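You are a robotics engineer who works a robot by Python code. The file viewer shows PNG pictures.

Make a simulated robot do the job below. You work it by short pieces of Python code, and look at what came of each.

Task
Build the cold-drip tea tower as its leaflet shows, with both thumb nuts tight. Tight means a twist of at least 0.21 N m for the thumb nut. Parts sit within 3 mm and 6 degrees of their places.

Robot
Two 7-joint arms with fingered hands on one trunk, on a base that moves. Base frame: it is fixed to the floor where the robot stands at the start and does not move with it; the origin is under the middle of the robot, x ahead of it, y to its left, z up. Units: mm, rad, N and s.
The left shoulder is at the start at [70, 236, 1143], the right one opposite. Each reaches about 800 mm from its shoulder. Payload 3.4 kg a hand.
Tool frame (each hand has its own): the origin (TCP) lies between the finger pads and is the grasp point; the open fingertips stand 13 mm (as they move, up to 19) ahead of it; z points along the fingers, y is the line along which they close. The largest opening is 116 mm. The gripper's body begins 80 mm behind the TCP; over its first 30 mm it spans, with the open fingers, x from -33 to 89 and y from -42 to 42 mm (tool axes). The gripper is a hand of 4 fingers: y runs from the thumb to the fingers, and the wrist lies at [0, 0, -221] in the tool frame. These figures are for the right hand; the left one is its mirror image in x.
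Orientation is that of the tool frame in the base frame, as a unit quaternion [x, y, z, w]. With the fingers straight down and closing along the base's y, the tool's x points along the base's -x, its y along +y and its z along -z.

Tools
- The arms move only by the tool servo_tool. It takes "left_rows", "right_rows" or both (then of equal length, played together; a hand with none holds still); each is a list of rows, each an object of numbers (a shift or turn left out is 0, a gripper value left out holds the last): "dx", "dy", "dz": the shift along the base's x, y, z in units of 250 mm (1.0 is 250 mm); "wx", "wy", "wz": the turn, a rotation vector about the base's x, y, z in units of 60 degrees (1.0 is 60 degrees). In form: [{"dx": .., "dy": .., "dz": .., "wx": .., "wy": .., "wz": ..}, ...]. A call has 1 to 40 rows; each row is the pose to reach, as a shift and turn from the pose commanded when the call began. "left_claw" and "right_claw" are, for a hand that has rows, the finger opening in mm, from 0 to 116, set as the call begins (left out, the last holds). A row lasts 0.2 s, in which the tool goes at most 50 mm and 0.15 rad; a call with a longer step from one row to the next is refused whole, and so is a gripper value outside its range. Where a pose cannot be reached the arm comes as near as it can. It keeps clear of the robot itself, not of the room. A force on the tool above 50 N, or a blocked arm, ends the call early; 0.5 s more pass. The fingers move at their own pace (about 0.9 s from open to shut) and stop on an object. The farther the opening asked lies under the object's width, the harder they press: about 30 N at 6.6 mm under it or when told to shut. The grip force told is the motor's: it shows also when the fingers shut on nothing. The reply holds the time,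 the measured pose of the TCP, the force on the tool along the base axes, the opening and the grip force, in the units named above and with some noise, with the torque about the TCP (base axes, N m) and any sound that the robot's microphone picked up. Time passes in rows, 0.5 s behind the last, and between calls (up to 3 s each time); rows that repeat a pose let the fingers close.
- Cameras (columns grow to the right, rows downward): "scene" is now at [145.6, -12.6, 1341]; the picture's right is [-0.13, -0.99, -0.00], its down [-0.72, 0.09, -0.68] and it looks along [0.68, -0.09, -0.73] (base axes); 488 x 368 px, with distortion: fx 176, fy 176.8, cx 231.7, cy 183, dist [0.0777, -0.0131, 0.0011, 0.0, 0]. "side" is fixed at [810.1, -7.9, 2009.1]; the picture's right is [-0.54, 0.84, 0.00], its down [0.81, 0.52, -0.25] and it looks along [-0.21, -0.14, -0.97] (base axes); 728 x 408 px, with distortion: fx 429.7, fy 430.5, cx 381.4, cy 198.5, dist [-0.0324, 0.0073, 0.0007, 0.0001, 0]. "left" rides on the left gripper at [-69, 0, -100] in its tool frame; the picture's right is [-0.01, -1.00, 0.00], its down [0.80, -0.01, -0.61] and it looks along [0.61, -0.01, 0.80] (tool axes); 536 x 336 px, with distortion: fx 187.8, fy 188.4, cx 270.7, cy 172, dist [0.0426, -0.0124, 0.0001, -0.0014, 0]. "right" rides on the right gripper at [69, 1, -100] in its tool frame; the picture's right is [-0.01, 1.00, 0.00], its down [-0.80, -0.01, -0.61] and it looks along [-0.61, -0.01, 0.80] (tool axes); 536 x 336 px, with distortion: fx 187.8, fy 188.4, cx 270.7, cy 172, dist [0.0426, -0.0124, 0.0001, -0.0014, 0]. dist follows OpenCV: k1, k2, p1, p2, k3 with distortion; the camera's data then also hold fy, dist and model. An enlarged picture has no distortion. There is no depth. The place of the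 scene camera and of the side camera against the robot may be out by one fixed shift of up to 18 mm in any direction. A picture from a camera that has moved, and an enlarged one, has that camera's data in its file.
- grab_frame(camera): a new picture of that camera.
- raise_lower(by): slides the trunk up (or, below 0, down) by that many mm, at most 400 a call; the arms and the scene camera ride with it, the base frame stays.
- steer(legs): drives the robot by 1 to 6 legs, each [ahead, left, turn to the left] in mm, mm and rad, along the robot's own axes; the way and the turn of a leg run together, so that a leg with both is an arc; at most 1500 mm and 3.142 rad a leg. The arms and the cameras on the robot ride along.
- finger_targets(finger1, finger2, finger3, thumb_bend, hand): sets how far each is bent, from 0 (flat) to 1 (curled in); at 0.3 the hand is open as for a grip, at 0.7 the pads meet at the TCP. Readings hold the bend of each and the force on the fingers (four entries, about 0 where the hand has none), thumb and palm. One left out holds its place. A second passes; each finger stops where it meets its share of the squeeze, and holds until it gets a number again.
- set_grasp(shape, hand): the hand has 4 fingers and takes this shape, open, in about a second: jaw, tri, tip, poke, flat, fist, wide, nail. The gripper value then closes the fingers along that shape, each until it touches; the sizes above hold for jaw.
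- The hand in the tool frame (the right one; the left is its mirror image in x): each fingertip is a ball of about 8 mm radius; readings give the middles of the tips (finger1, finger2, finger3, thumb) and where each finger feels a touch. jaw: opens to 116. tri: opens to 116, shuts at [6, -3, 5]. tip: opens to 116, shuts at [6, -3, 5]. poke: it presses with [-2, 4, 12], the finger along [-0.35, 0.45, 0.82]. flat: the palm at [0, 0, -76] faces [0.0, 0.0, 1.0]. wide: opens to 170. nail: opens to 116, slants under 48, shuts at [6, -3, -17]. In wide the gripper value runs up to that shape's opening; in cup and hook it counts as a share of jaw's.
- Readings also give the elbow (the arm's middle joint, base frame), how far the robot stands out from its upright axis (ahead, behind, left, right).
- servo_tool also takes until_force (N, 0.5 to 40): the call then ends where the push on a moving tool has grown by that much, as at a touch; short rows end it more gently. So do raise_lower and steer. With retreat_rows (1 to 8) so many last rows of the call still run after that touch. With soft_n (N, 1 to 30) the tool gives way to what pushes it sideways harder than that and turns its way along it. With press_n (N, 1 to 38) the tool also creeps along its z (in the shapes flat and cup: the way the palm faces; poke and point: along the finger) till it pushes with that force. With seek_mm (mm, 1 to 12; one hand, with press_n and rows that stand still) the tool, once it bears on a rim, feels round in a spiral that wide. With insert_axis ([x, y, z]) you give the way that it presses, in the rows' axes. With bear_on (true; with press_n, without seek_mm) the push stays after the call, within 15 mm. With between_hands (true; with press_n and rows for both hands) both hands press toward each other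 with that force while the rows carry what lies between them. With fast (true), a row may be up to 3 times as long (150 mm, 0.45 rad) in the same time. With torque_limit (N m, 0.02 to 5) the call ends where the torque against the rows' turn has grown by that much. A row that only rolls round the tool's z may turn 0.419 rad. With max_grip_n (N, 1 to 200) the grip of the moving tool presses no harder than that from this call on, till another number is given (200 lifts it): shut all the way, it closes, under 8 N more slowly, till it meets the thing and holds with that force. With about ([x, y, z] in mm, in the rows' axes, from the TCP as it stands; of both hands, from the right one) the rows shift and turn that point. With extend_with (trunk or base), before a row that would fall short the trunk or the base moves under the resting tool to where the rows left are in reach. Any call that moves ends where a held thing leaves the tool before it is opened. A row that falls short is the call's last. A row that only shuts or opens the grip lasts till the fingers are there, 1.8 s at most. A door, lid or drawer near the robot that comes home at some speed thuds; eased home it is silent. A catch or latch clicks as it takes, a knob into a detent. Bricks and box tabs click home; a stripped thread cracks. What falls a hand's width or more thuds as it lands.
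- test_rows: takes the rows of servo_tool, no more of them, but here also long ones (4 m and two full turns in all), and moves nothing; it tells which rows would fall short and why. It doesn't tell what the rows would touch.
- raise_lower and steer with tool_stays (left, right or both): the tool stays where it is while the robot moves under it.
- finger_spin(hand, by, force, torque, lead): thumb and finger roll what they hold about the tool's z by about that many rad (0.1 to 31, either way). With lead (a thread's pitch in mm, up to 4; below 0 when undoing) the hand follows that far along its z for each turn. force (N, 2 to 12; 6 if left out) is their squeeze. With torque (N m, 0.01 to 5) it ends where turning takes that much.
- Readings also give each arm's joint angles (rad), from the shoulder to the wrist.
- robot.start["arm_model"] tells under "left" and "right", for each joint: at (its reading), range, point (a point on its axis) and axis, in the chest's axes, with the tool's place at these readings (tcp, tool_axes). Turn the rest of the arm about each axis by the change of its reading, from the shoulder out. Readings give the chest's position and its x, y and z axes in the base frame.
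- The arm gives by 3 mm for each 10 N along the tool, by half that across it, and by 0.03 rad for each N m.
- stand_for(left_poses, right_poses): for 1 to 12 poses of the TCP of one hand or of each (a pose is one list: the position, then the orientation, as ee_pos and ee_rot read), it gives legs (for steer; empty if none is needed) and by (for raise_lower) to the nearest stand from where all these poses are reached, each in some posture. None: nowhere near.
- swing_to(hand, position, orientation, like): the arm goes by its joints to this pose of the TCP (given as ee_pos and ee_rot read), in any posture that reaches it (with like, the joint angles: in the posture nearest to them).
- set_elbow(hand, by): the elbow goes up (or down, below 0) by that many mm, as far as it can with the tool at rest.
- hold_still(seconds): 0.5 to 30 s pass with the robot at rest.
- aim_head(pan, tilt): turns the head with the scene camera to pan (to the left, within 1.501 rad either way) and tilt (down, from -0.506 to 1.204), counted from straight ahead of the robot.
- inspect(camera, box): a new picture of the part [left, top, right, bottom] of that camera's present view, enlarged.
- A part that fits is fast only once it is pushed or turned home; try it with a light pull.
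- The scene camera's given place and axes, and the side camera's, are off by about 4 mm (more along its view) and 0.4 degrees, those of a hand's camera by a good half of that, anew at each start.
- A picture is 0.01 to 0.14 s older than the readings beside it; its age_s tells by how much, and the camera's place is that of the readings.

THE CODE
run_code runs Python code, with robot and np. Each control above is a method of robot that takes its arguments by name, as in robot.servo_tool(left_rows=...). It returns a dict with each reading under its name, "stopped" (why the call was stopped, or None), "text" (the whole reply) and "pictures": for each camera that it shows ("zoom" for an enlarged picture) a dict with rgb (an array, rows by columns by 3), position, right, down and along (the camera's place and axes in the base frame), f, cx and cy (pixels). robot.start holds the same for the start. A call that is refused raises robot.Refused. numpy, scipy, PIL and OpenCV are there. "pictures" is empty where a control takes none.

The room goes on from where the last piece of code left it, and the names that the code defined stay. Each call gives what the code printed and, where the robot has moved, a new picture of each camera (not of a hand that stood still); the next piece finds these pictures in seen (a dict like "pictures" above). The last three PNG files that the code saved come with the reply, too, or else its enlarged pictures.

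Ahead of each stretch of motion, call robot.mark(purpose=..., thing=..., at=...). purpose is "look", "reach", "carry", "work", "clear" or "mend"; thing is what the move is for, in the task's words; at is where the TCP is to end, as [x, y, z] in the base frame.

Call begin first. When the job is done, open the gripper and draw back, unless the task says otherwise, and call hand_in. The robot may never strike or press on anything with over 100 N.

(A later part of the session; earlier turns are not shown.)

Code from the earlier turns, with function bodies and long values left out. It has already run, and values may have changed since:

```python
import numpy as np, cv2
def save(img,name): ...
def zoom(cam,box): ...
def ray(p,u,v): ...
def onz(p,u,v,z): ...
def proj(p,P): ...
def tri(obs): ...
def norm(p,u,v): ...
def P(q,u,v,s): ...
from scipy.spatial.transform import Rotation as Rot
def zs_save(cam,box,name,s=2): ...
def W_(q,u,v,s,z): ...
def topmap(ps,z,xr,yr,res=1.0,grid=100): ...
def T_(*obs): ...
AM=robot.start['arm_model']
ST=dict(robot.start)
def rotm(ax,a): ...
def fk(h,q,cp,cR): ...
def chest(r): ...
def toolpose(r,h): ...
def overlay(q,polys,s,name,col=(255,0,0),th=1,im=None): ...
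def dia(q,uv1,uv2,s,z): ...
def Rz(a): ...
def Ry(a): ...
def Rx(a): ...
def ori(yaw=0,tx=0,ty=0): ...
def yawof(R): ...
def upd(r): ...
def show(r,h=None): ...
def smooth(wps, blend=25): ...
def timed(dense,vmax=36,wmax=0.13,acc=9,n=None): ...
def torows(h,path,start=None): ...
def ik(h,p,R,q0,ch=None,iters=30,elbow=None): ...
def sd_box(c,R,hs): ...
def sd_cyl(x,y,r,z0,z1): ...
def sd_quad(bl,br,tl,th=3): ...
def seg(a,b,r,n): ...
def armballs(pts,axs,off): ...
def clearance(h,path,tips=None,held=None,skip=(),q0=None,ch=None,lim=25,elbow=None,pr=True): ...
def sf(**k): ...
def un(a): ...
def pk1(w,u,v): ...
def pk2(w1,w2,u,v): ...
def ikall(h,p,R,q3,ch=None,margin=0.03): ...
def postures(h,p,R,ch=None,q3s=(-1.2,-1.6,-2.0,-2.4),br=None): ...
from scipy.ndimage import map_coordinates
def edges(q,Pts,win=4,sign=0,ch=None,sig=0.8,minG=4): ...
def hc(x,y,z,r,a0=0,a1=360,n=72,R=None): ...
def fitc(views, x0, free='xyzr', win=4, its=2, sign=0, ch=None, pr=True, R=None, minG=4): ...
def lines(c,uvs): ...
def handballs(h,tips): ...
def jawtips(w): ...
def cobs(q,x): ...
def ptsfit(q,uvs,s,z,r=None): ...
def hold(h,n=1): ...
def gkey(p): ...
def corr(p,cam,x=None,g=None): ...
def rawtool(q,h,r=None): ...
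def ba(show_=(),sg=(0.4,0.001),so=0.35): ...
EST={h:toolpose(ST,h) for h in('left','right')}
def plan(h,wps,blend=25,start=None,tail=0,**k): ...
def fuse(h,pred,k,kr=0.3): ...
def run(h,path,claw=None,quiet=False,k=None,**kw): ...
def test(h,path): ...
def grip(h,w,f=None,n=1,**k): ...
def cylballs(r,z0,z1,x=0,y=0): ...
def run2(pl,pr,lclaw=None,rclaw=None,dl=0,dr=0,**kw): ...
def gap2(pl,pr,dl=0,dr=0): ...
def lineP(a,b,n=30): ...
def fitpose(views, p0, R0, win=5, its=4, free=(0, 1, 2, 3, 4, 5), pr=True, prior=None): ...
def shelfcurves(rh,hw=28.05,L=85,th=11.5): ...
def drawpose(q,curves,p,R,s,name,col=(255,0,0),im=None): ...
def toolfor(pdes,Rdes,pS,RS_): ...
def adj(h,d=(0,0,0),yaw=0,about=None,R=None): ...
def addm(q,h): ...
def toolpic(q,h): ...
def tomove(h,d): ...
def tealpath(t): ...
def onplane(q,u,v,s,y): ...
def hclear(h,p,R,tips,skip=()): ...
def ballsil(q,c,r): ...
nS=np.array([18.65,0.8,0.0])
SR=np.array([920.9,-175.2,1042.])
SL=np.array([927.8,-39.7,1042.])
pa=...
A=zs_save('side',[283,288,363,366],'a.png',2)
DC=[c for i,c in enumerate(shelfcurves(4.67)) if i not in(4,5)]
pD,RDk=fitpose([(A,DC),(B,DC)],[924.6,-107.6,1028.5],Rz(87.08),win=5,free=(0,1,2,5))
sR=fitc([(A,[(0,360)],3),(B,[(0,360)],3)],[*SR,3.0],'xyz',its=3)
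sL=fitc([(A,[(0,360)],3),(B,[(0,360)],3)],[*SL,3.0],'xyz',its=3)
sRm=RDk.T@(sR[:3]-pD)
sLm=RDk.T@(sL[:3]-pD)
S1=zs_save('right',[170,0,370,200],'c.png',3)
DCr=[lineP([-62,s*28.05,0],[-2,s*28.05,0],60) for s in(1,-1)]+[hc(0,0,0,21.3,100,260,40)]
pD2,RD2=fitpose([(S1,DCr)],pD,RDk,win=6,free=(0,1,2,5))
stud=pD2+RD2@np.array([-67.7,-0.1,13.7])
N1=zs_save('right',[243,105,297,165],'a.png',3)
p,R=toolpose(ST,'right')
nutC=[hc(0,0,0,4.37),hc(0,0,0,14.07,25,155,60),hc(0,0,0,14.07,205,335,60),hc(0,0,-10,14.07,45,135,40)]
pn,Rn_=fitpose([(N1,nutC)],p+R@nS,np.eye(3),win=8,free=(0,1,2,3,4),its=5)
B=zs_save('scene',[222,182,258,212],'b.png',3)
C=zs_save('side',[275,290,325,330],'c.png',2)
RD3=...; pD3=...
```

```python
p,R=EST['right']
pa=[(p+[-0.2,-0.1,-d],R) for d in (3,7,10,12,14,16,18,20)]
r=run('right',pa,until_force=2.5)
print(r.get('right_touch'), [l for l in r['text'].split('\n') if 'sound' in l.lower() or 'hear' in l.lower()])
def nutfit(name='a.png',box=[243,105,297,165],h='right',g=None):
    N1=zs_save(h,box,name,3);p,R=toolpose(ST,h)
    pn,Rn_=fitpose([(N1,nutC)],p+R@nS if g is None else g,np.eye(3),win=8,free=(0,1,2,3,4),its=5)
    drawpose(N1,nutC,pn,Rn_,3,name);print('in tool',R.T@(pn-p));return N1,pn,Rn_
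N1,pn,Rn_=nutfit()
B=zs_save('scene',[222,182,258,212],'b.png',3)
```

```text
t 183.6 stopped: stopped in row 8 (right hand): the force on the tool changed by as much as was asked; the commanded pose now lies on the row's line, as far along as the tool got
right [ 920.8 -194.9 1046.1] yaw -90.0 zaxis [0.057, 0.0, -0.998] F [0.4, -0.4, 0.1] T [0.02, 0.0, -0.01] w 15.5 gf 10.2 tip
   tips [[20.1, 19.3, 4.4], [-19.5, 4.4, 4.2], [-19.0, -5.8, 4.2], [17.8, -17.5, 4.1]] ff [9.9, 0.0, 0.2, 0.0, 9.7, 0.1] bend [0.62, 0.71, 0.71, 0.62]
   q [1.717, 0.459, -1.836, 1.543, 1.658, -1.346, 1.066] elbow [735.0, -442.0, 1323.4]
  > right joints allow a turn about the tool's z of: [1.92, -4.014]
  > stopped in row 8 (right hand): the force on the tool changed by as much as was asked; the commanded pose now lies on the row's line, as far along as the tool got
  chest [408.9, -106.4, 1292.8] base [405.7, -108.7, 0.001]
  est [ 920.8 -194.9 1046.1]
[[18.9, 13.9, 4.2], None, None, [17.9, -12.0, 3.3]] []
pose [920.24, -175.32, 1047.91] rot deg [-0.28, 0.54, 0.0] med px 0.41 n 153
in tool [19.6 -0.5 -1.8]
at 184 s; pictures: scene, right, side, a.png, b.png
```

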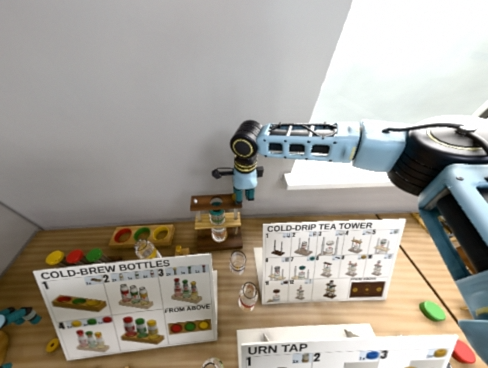

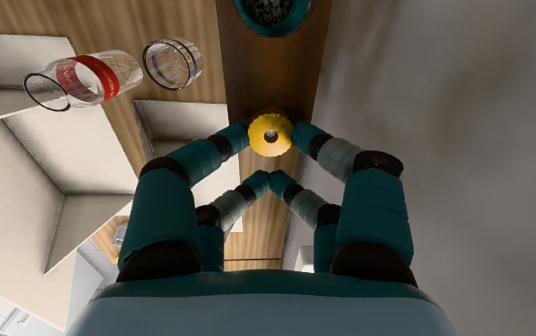

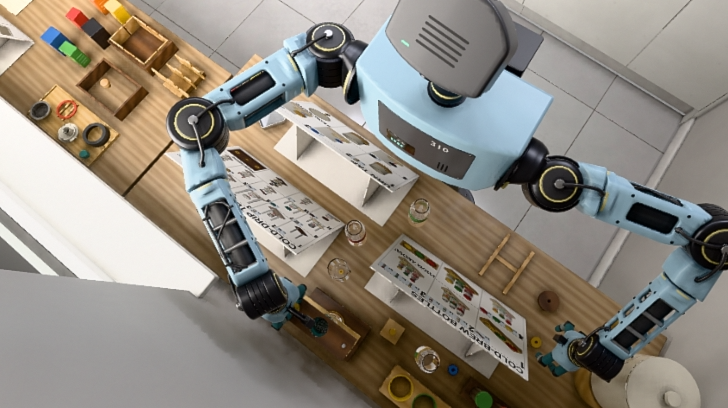

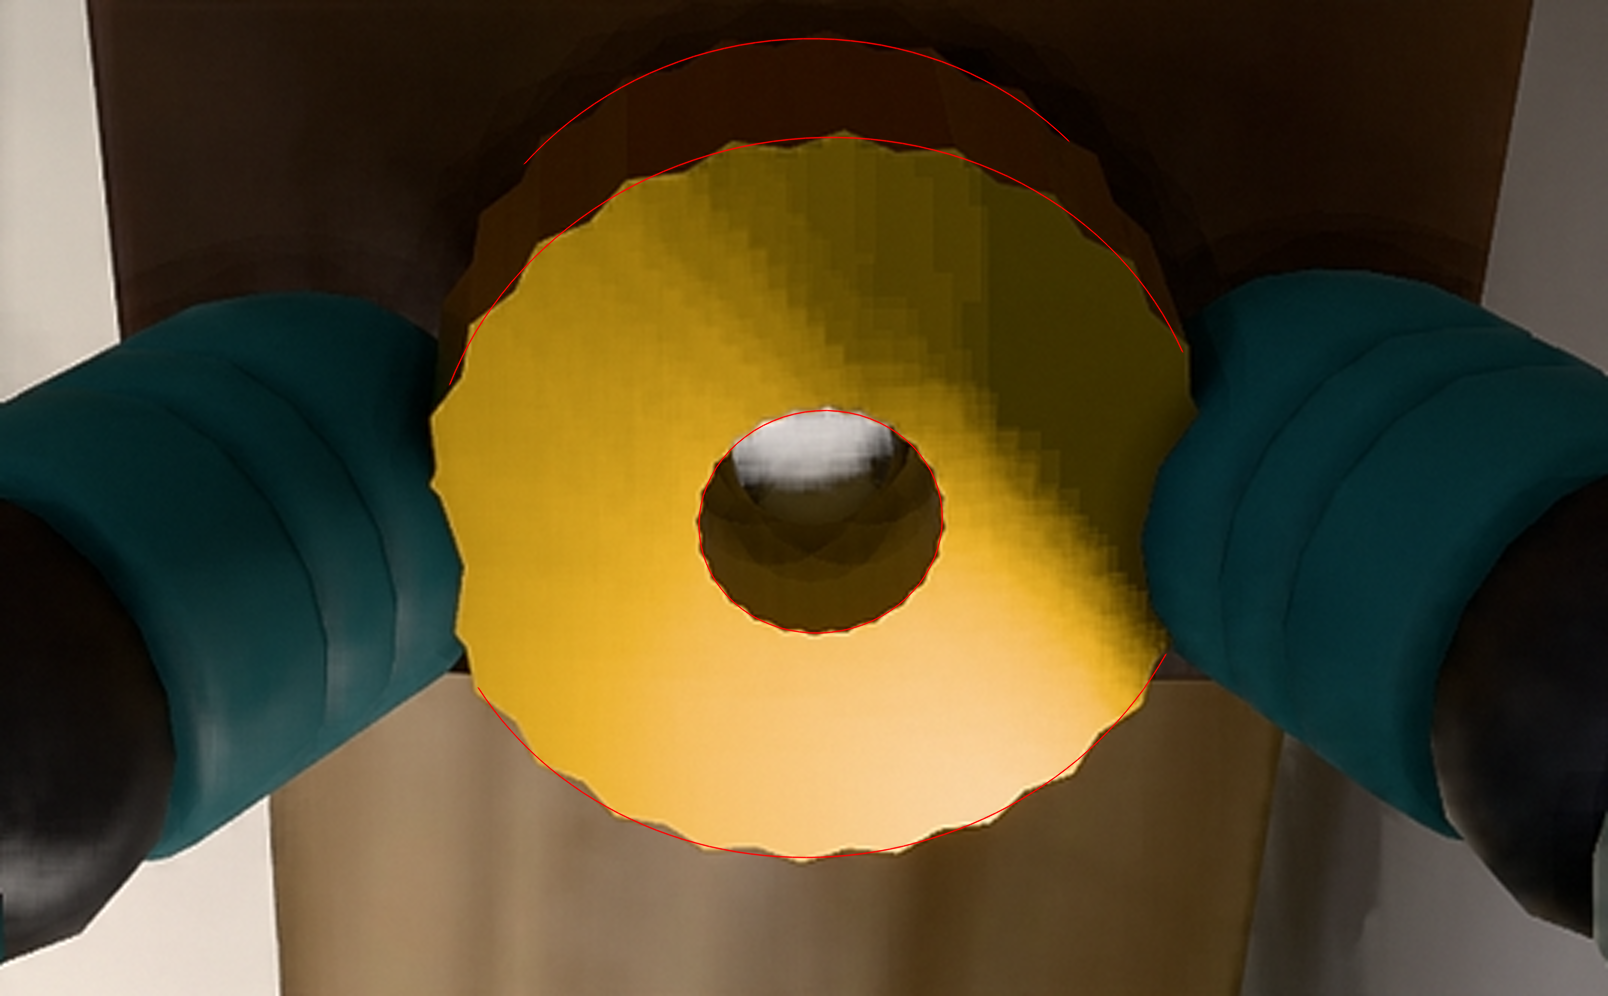

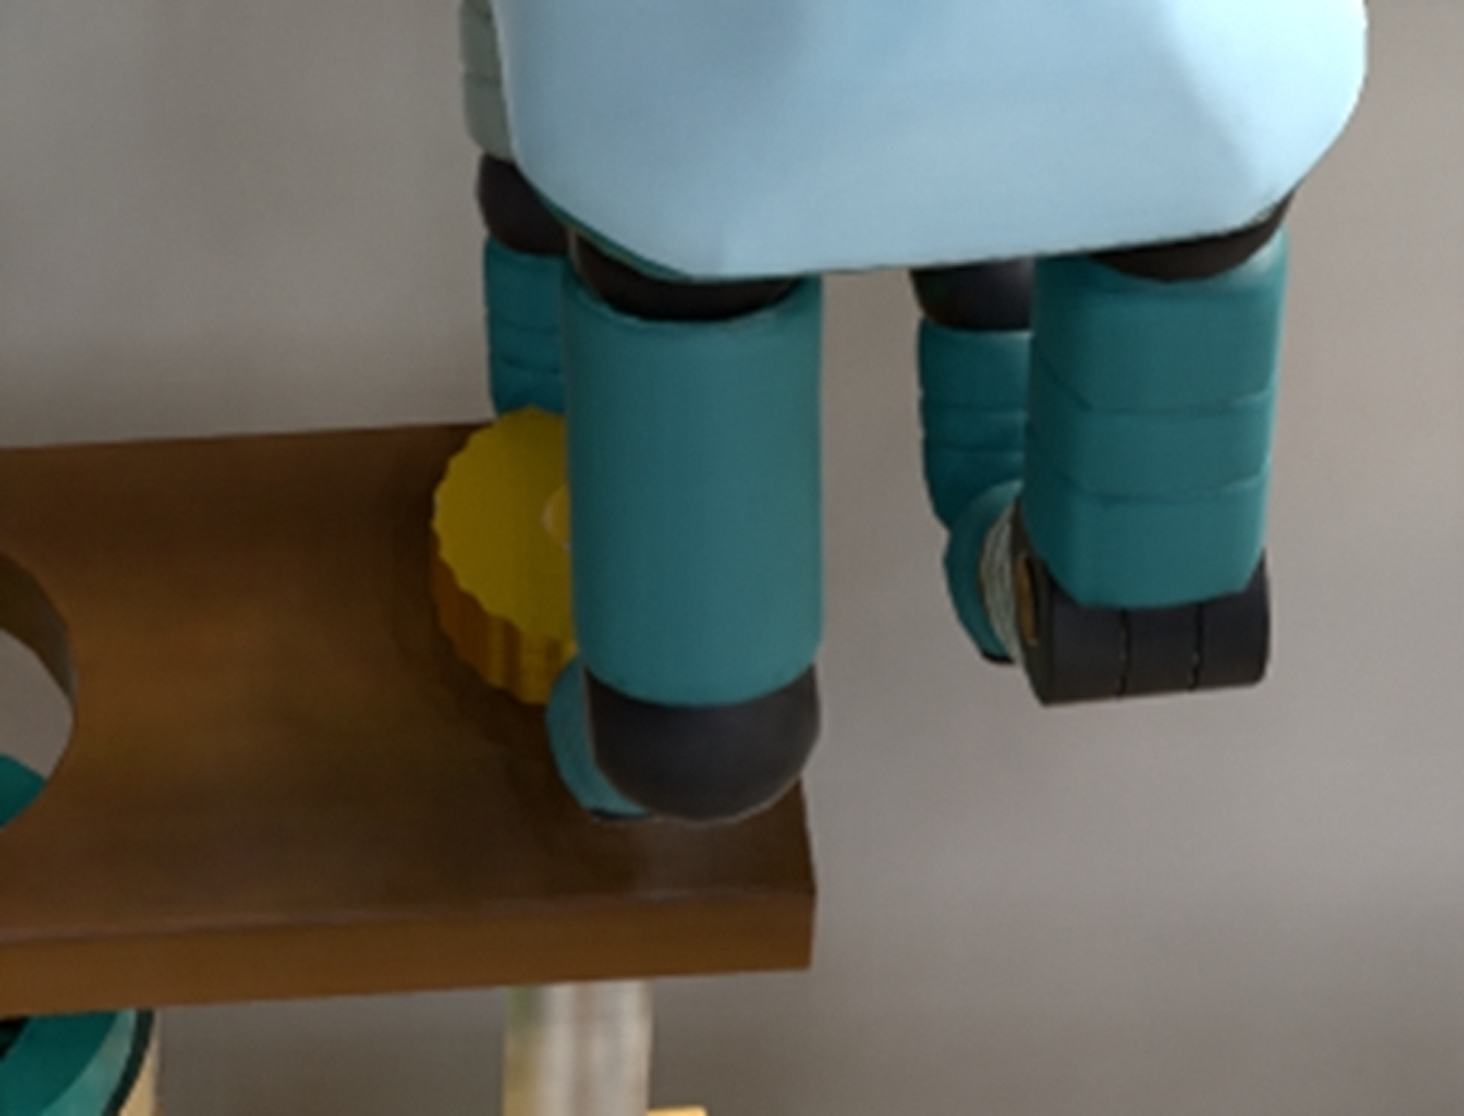

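```python
robot.mark(purpose='work',thing='thumb nut on the right stud',at=[920.5,-194.5,1038.])
r=upd(robot.finger_spin(hand='right',by=0.15,force=6,torque=0.1,lead=1.25))
def brief(r):
    keys=('time','left_','right_','trunk','robot x','stands','chest','head')
    print([l for l in r['text'].split('\n') if not l.startswith(keys)])
brief(r);show(r,'right');print(r.get('right_touch'))
N1,pn,Rn_=nutfit()
```

```text
['fingers rolled: 0.157', 'strokes: 1']
t 189.1 stopped: None
right [ 918.9 -195.6 1045.5] yaw -98.3 zaxis [0.055, -0.003, -0.998] F [-2.5, 0.2, 0.1] T [-0.01, 0.01, 0.08] w 22.9 gf 0.0 tip
   tips [[18.8, 20.2, 4.7], [-19.4, 20.5, 5.3], [-19.4, -19.1, 5.0], [19.0, -21.1, 5.5]] ff [0.4, 0.0, 0.1, 0.0, 3.0, 0.0] bend [0.62, 0.62, 0.62, 0.62]
   q [1.682, 0.466, -1.787, 1.543, 1.627, -1.381, 1.211] elbow [730.1, -443.4, 1314.7]
  > fingers rolled: 0.157
  > strokes: 1
  chest [409.1, -108.0, 1290.1] base [405.6, -108.7, 0.001]
[[19.2, 13.7, 3.5], None, None, [19.0, -13.8, 5.0]]
pose [920.94, -176.19, 1047.67] rot deg [-0.25, -0.44, 0.01] med px 0.46 n 153
in tool [19.5 -0.7 -2.1]
at 189 s; pictures: scene, right, side, a.png
```

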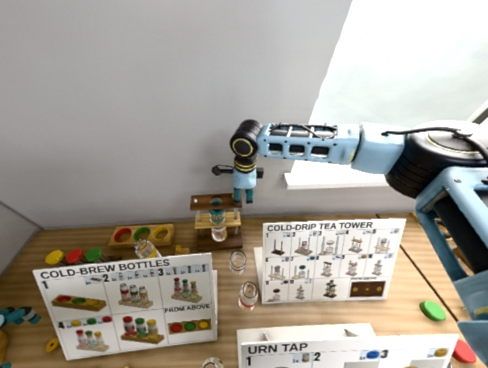

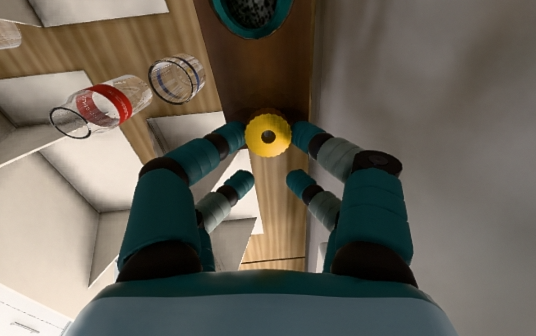

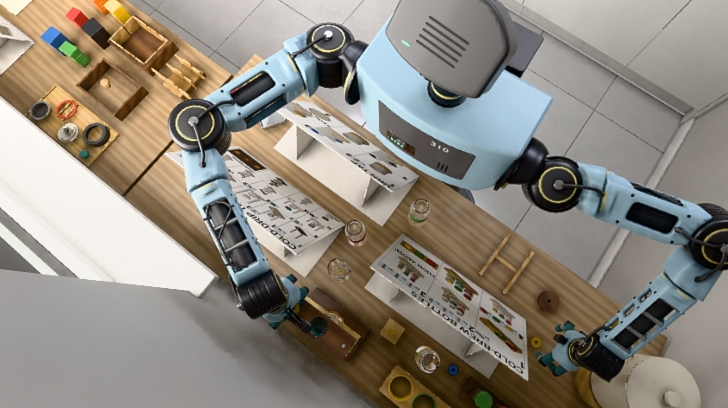

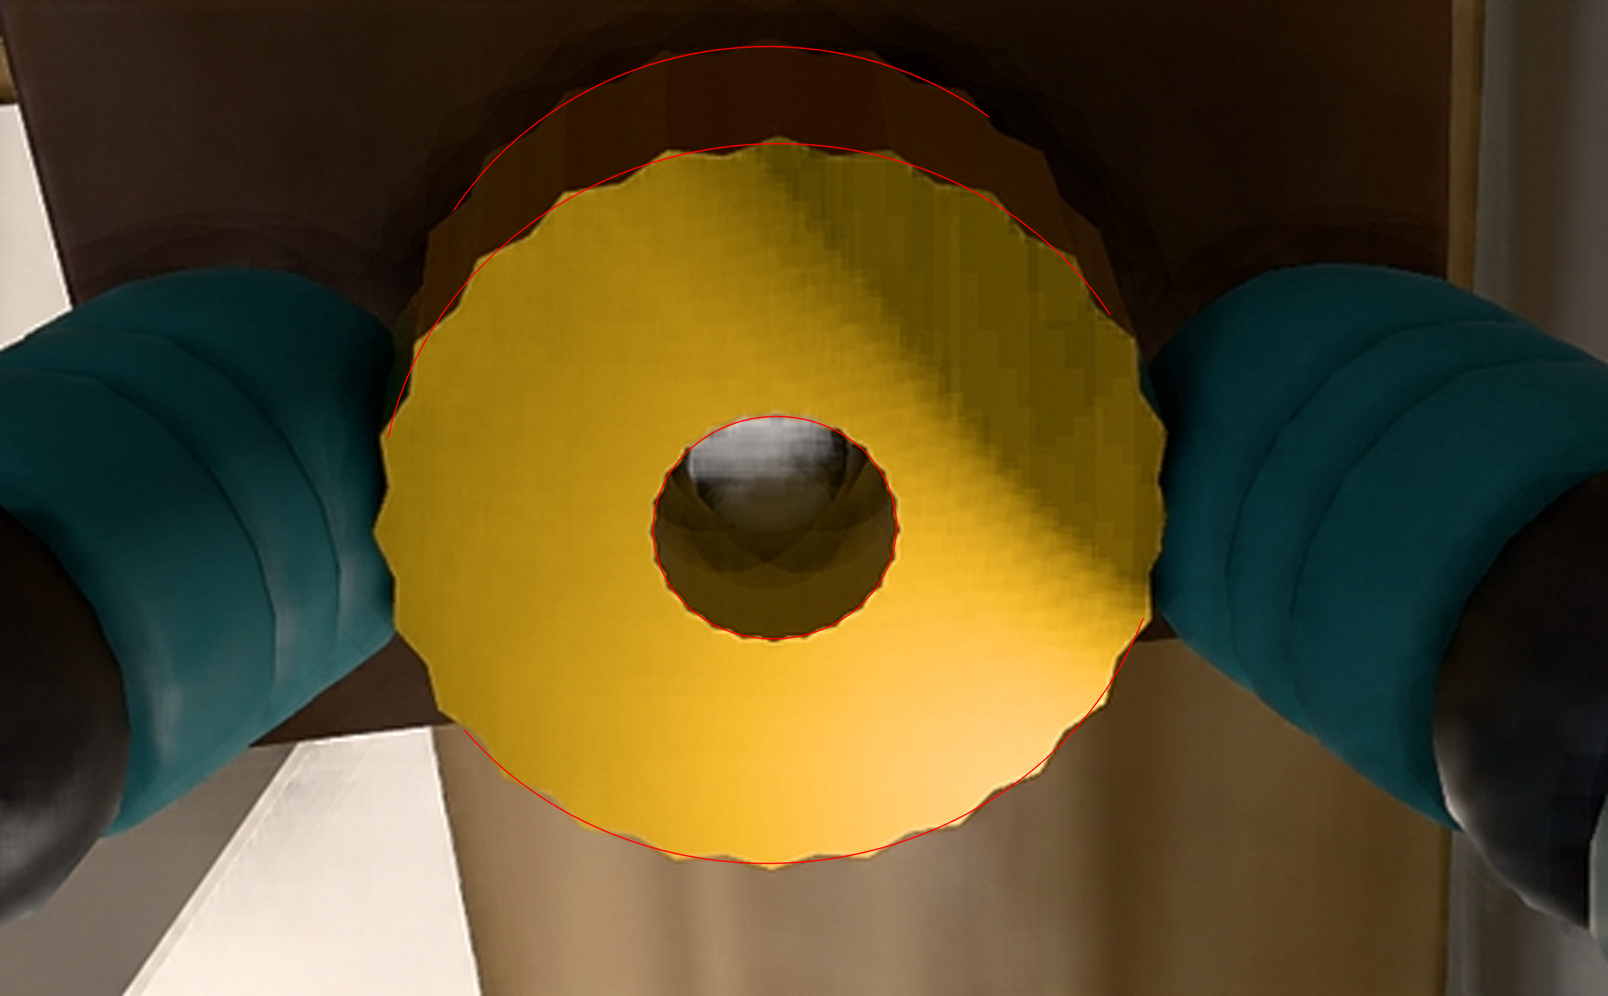

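```python
def nut_tool(h,name='a.png',box=None,g=None,win=8):
    box=box or ([243,105,297,165] if h=='right' else [243,102,297,162])
    N=zs_save(h,box,name,3);tp=toolpic(N,h);R=toolpose(ST,h)[1]
    RR=np.diag([1.,-1,-1]);C=[hc(0,0,0,4.37),hc(0,0,0,14.07,-62,62,60),hc(0,0,0,14.07,118,242,60)]
    Rv=Rot.align_vectors([R.T@np.array([0,0,1.])],[[0,0,-1.]])[0].as_matrix()@RR
    pn,Rn_=fitpose([(tp,C)],NP[h] if g is None else g,Rv,win=win,free=(0,1,2),its=5,pr=False)
    drawpose(tp,C,pn,Rn_,3,name);print(h,'nut top in tool',pn.round(2).tolist());return pn
NP={'right':np.array([18.7,0.5,0.]),'left':np.array([-18.7,0.5,0.])}
nt=nut_tool('right',win=14)
EST['right']=toolpose(ST,'right')
def yawof(R): return np.degrees(np.arctan2(-R[0,1],R[1,1]))
print(yawof(EST['right'][1]),AM['right']['range'][6],AM['left']['range'][6])
def ramp(total,step,acc=0.12):
    # angles from 0 to total, eased at both ends
    S=abs(total);ss=np.linspace(0,S,600);v=np.minimum(step,np.sqrt(2*acc*(np.minimum(ss,S-ss)+0.01)))
    t=np.r_[0,np.cumsum(np.diff(ss)/((v[1:]+v[:-1])/2))];n=int(np.ceil(t[-1]))
    return np.sign(total)*np.interp(np.linspace(0,t[-1],n+1)[1:],t,ss)
def orbit(h,c,yaw0,total,step,dz=0,acc=0.12,n=None):
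    n=NP[h] if n is None else n;out=[]
    for a in ramp(total,step,acc):   # + = clockwise from above
        R=ori(yaw0-np.degrees(a));out.append((np.array(c)+[0,0,dz*a/total]-R@n,R))
    return out
p,R=EST['right'];cR=p+R@nt;y0=yawof(R);print(cR)
lv=(cR-ori(y0)@NP['right'],ori(y0))
pa=[(p,R),lv]+orbit('right',cR,y0,-4.0,0.4)
print(len(pa),test('right',pa));Q,_=clearance('right',pa,tips=jawtips(36),skip=('postR',))
```

```text
right nut top in tool [18.82, -0.73, -1.2]
-98.2836784280717 [-3.00197, 3.00197] [-3.00197, 3.00197]
[ 920.8 -176.9 1046.8]
15 every row is in reach
rows 15 ik err 0.0 q end [1.61, 0.37, -1.69, 1.45, 1.62, -1.47, -2.78] elbow [ 741.3 -415.2 1297.5]
   [(2.6, 'fingers', 'dark', 0)]
at 189 s; pictures: scene, side, a.png
```

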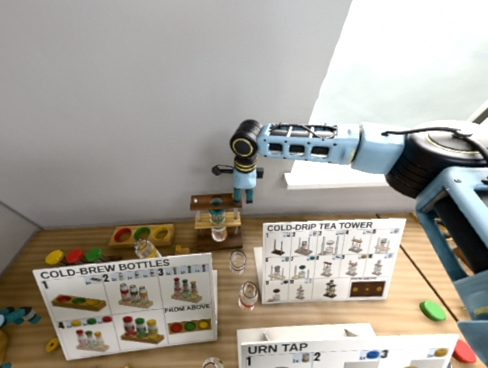

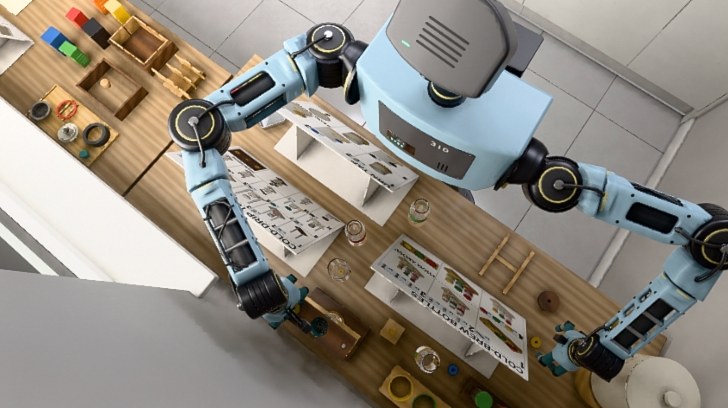

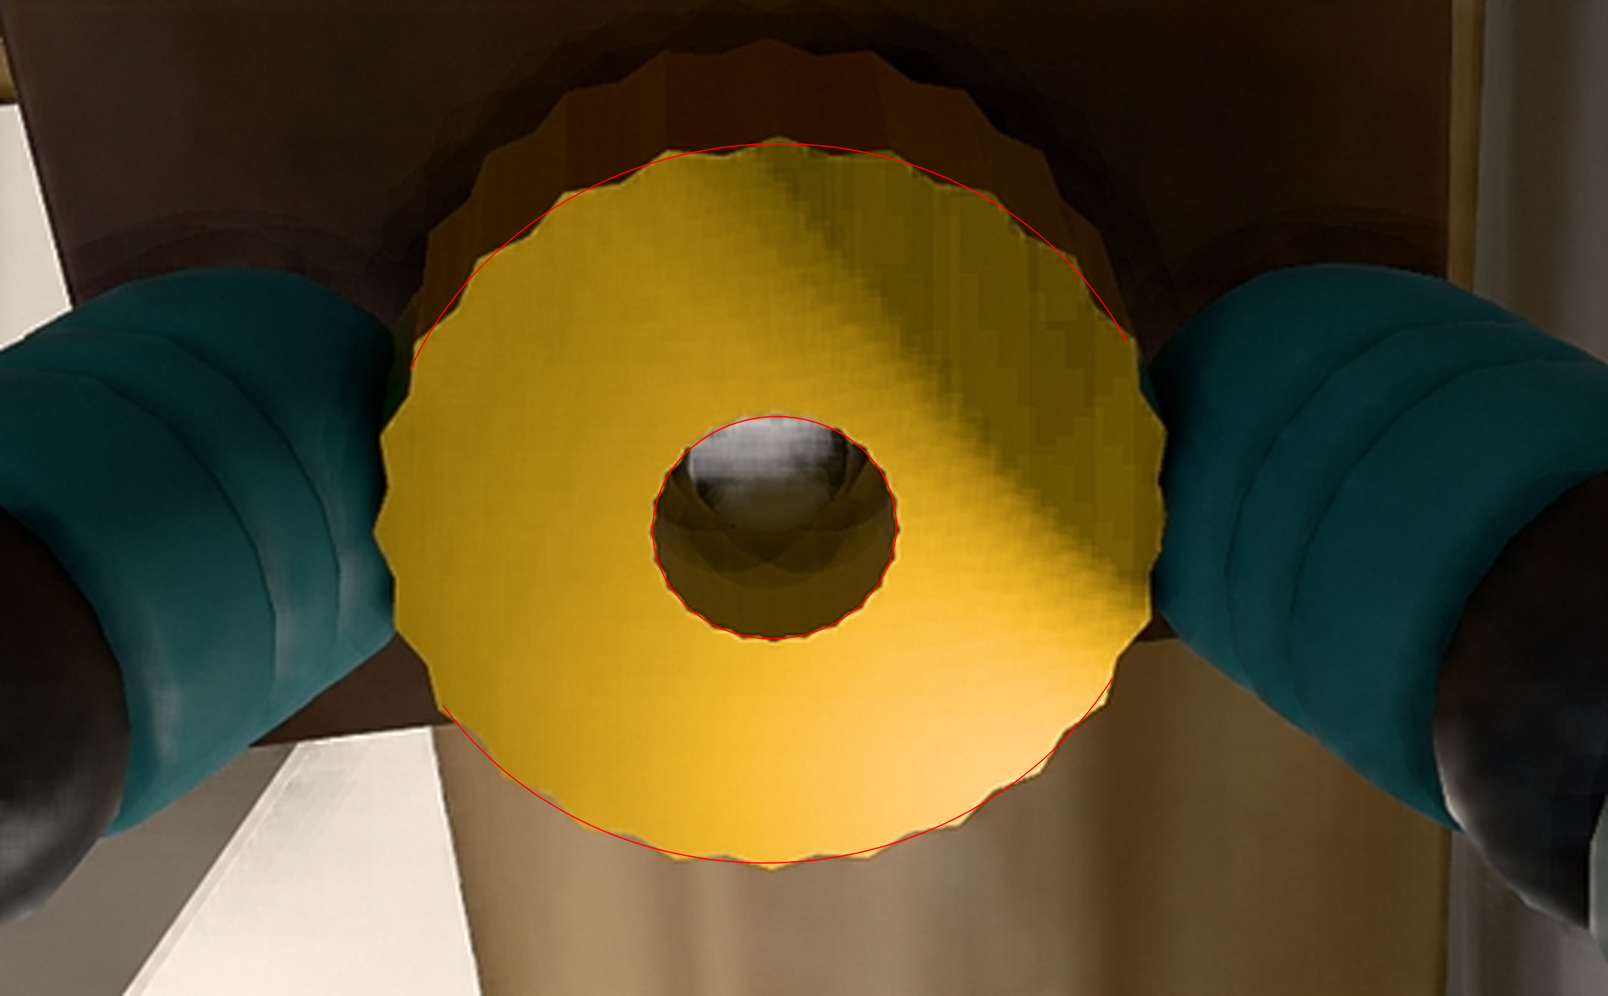

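```python
NP['right']=np.array([18.7,0.3,0.5])
lv=(cR-ori(y0)@NP['right'],ori(y0))
pa=[(p,R),lv]+orbit('right',cR,y0,-4.0,0.4)
try:
    r=run('right',pa,claw=38);brief(r)
    nt=nut_tool('right',win=14)
except robot.Refused as e: print('refused',e)
```

```text
refused row 4 steps farther than a row can; nothing moved
at 189 s; pictures: scene, side
```

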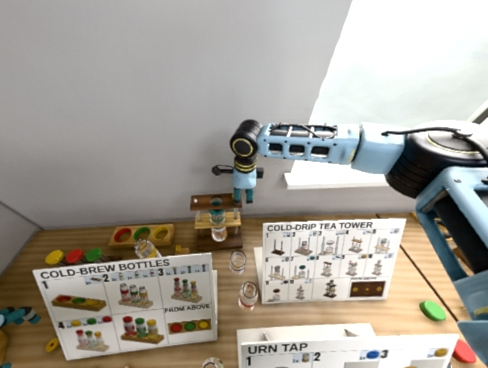

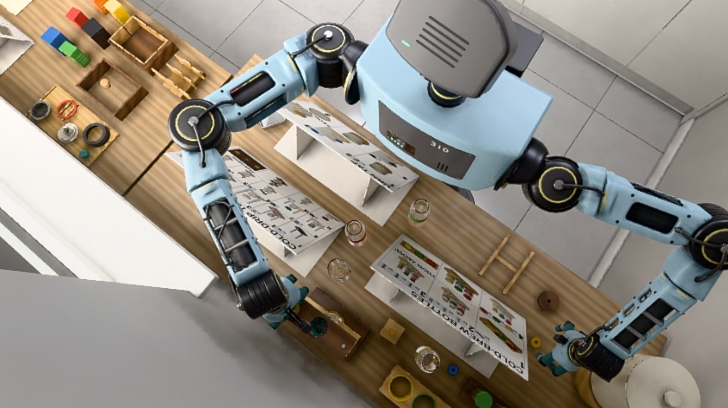

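```python
pa=[(p,R),lv]+orbit('right',cR,y0,-4.0,0.36);pa+=[pa[-1]]
r=run('right',pa,claw=38,fast=True);brief(r)
nt=nut_tool('right',win=14)
B=zs_save('scene',[222,182,258,212],'b.png',3)
```

```text
t 193.3 stopped: None
right [ 910.7 -162.5 1047. ] yaw 131.0 zaxis [-0.002, -0.004, -1.0] F [-1.1, 0.4, -0.9] T [0.0, -0.02, -0.02] w 37.5 gf 0.0 tip
   tips [[19.3, 26.5, 4.8], [-18.1, 27.3, 5.2], [-19.5, -26.5, 5.7], [19.1, -27.1, 5.3]] ff [0.0, 0.0, 0.0, 0.0, 0.0, 0.0] bend [0.57, 0.57, 0.57, 0.57]
   q [1.578, 0.367, -1.667, 1.456, 1.587, -1.482, -2.766] elbow [740.7, -416.6, 1295.7]
  > right joints allow a turn about the tool's z of: [5.76, -0.175]
  chest [409.6, -106.7, 1299.3] base [405.7, -108.7, 0.001]
  est [ 909.8 -162.5 1047.1]
["right joints allow a turn about the tool's z of: [5.76, -0.175]"]
right nut top in tool [20.48, 0.23, -1.94]
at 193 s; pictures: scene, right, side, a.png, b.png
```

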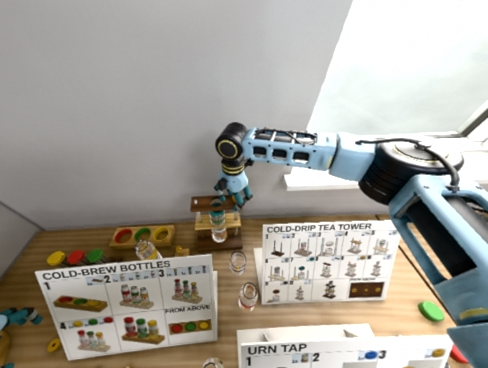

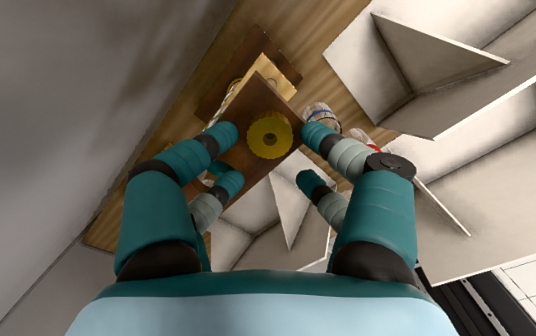

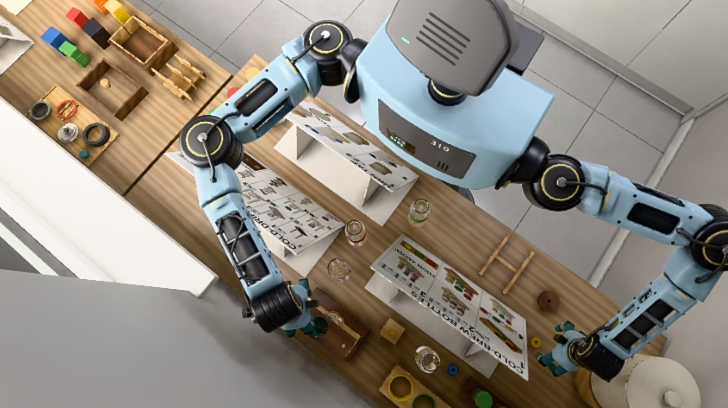

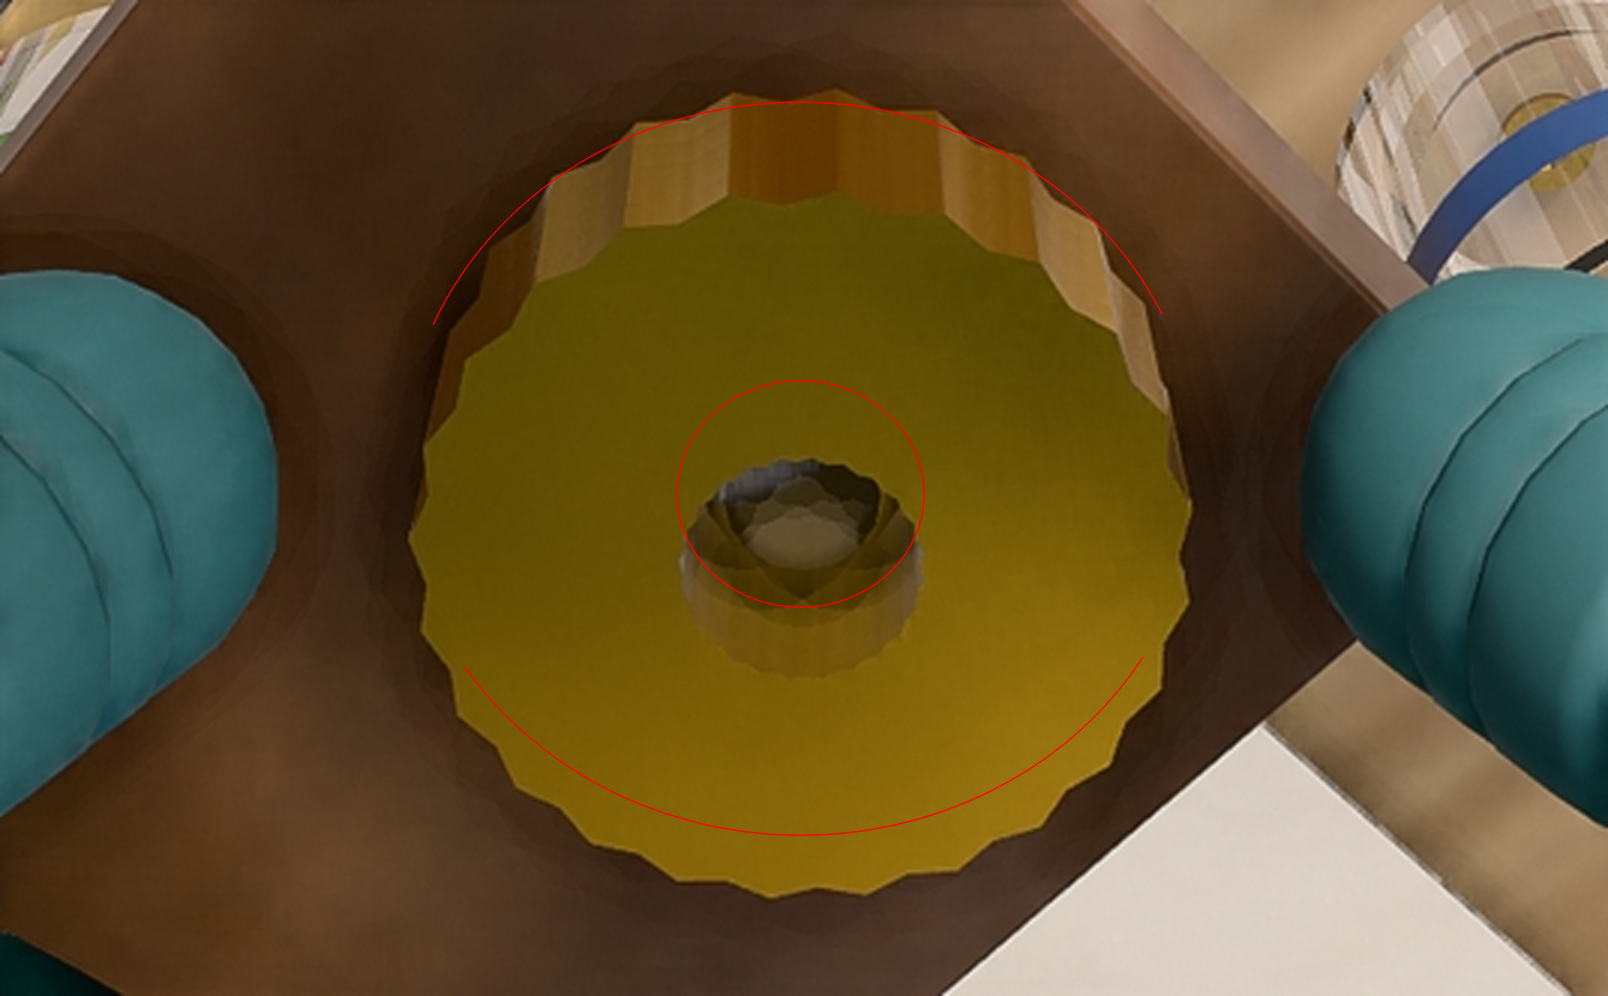

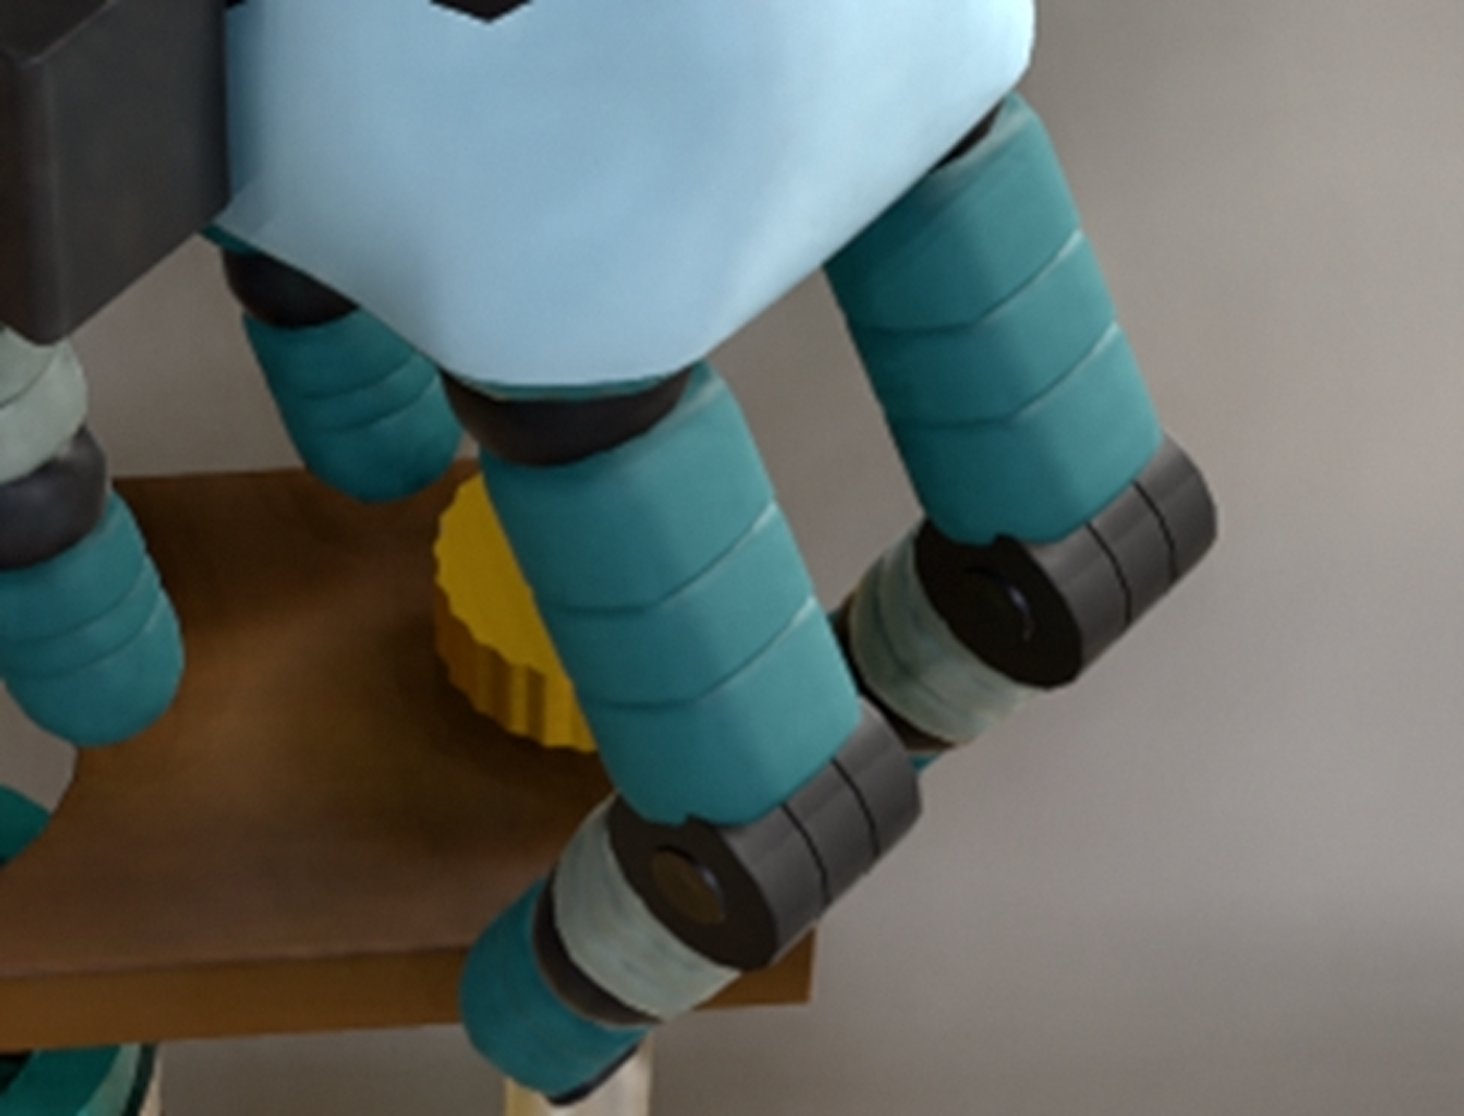

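```python
def nut_tool(h,name='a.png',box=None,g=None,zr=3,pr=True):
    box=box or ([241,103,299,167] if h=='right' else [241,100,299,164])
    N=zs_save(h,box,name,3);tp=toolpic(N,h);R=toolpose(ST,h)[1];sg=1 if h=='right' else -1
    a0=0 if h=='right' else 180
    C=[hc(0,0,0,4.37),hc(0,0,0,14.07,a0-62,a0+62,60),hc(0,0,0,14.07,a0+118,a0+242,60),hc(0,0,-10,14.07,a0-50,a0+50,40)]
    Rv=Rot.align_vectors([R.T@np.array([0,0,1.])],[[0,0,-1.]])[0].as_matrix()@np.diag([1.,-1,-1])
    im=cv2.GaussianBlur(N['rgb'].astype(np.float32),(0,0),2.0);G=np.sqrt((cv2.Sobel(im,cv2.CV_32F,1,0)**2+cv2.Sobel(im,cv2.CV_32F,0,1)**2).sum(2));G=np.minimum(G,np.percentile(G,90))
    X=np.vstack(C)@Rv.T;g=np.array(NP[h] if g is None else g,float);best=(-1,None)
    for dz in np.arange(-zr,zr+.1,1.5):
        for dx in np.arange(-4,4.1,0.33):
            for dy in np.arange(-3,3.1,0.33):
                c=g+[dx,dy,dz];uv=proj(tp,X+c);s=map_coordinates(G,[uv[:,1],uv[:,0]],order=1).mean()
                if s>best[0]: best=(s,c)
    pn,Rn_=fitpose([(tp,C)],best[1],Rv,win=5,free=(0,1,2),its=4,pr=False)
    drawpose(tp,C,pn,Rn_,3,name)
    if pr: print(h,'nut top in tool',pn.round(2).tolist())
    return pn
nt=nut_tool('right')
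```

```text
right nut top in tool [16.48, 0.18, 0.13]
at 193 s; pictures: a.png
```

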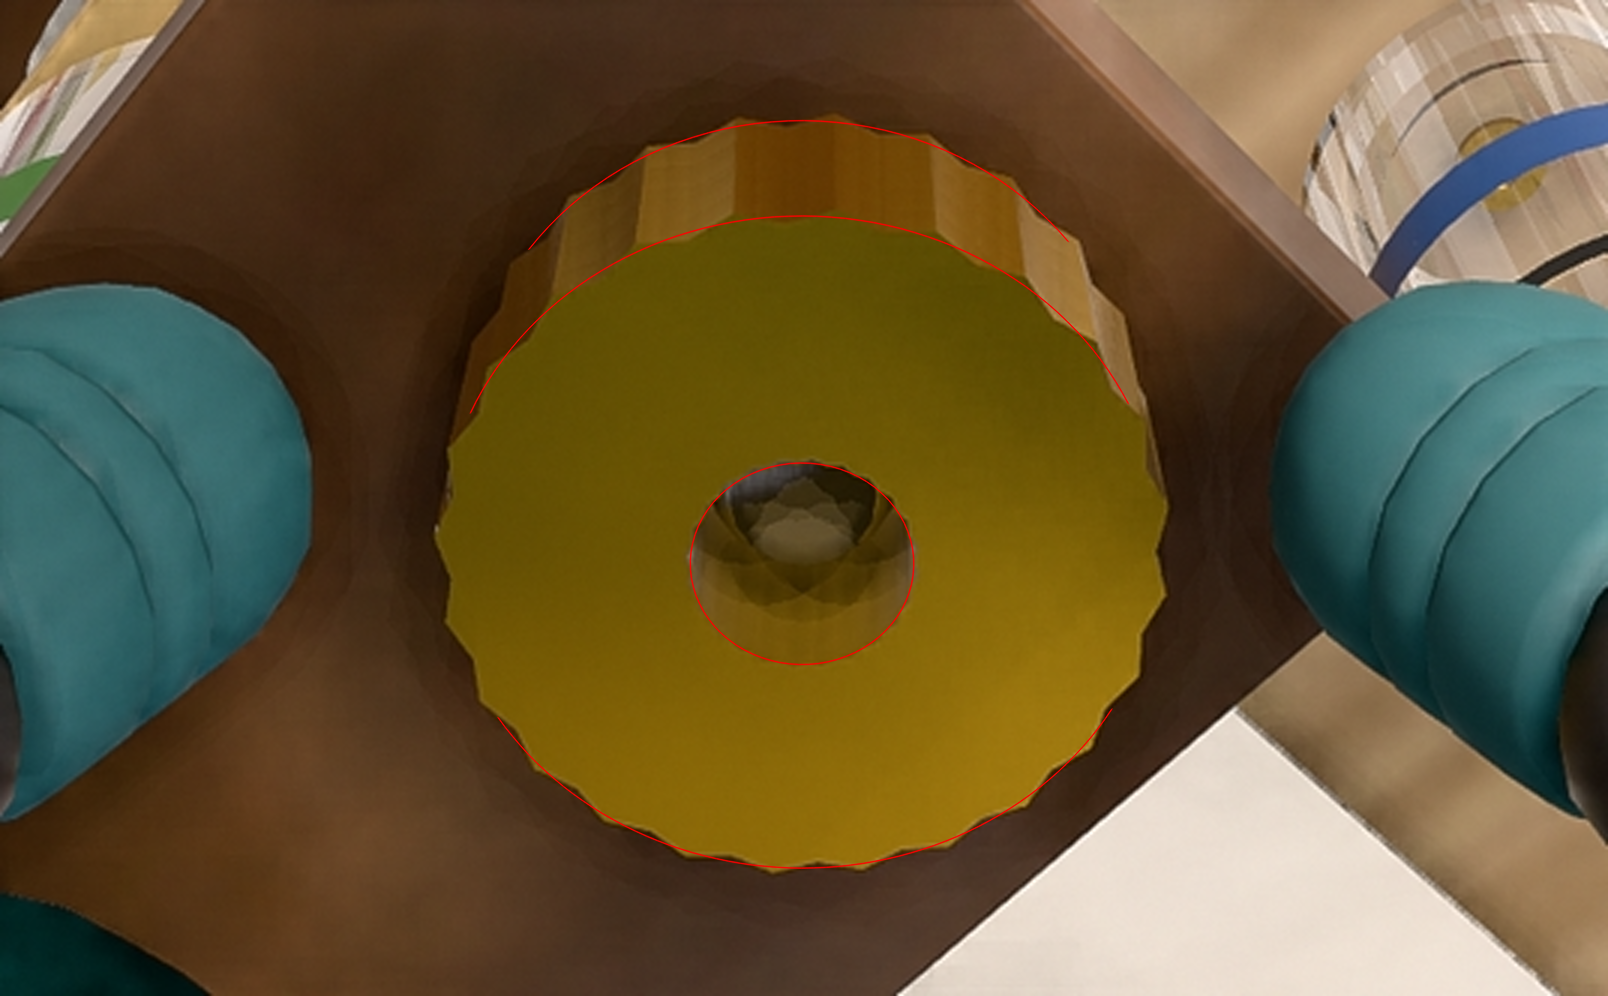

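```python
CMD={'right':pa[-1]}
def crun(h,path,claw=None,about=None,quiet=False,**kw):
    p0,R0=CMD[h];rows=torows(h,path,CMD[h]);a={}
    if about is not None:
        ab=R0@np.array(about);a['about']=[float(x) for x in ab]
        for row,(p,R) in zip(rows,path):
            d=(p+R@np.array(about)-(p0+ab))/250;row.update(dx=float(d[0]),dy=float(d[1]),dz=float(d[2]))
    if claw is not None: a[h+'_claw']=float(claw)
    r=upd(robot.servo_tool(**{h+'_rows':rows},**a,**kw));pm,Rm=toolpose(ST,h)
    if r['stopped']:
        P_=[CMD[h]]+list(path);best=(1e9,None)
        import re
        m=re.search(r'row (\d+)',r['stopped']);k=int(m.group(1)) if m else len(path)
        for i in range(max(0,k-5),min(k,len(path))):
            for t in np.linspace(0,1,21):
                pp=P_[i][0]*(1-t)+P_[i+1][0]*t;RR=Rot.from_rotvec(Rot.from_matrix(P_[i+1][1]@P_[i][1].T).as_rotvec()*t).as_matrix()@P_[i][1]
                e=np.linalg.norm(pp-pm)+100*Rot.from_matrix(RR@Rm.T).magnitude()
                if e<best[0]: best=(e,(pp,RR))
        CMD[h]=best[1]
    else: CMD[h]=path[-1]
    EST[h]=CMD[h]
    if not quiet:
        F=np.array(r.get(h+'_mean force',r[h+'_wrist_force']));T=np.array(r[h+'_torque']);ts=T+np.cross(-Rm@NP[h]/1000,F)
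        print('t',r['time'],'stopped',r['stopped'],'| yaw %.1f cmd %.1f'%(yawof(Rm),yawof(CMD[h][1])),'pos-cmd',(pm-CMD[h][0]).round(1),'z %.1f'%pm[2],'F',F.round(1),'Ftool',(Rm.T@F).round(1),'Tz %.3f Tstud %.3f'%(T[2],ts[2]),'ff',r[h+'_finger forces'],'w',r[h+'_grip_width'],'q7 %.2f'%r[h+'_joint angles'][6])
        ex=[l for l in r['text'].split('\n') if not l.startswith(('time','left_','right_','trunk','robot x','stands','chest','head','right joints','left joints','stopped'))]
        if ex: print(ex)
    return r
p,R=CMD['right'];y1=yawof(R);OB=np.array([19.4,0.3,0.3])
cR=p+R@(nt+[0.7,0,0]);print(cR,y1)
st=(cR-R@OB,R)
r=crun('right',[st]*3,claw=22,max_grip_n=8)
pa=orbit('right',cR,y1,2.85,0.28,dz=-0.6,n=OB)
try: r=crun('right',pa+[pa[-1]],about=OB,until_force=7,torque_limit=0.2)
except robot.Refused as e:
    print('refused',e);r=crun('right',pa+[pa[-1]],about=OB,fast=True,torque_limit=0.2)
nt=nut_tool('right');print(r['right_fingertips'],r.get('right_touch'))
```

```text
[ 919.9 -175.6 1047.1] 130.89943962425758
t 194.4 stopped None | yaw 130.7 cmd 130.9 pos-cmd [0.3 0.9 0.1] z 1047.5 F [-0.   0.  -0.1] Ftool [-0.   0.   0.1] Tz 0.030 Tstud 0.030 ff [6.4, 0.1, 0.1, 0.0, 6.4, 0.0] w 21.2 q7 -2.76
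refused row 2 steps farther than a row can; nothing moved
t 197.6 stopped None | yaw -32.9 cmd -32.4 pos-cmd [ 1.8 -0.4  1.1] z 1047.9 F [ 1.  -1.2  0. ] Ftool [-1.5 -0.5  0. ] Tz 0.040 Tstud 0.032 ff [2.7, 0.0, 0.1, 0.0, 3.7, 0.0] w 21.8 q7 -0.02
right nut top in tool [18.62, 0.12, 0.4]
[[19.2, 20.2, 4.8], [-19.1, 14.9, 4.1], [-19.5, -15.0, 3.5], [18.6, -19.0, 5.0]] [[18.2, 14.1, 5.1], None, None, [19.9, -12.9, 4.7]]
at 198 s; pictures: scene, right, side, a.png
```

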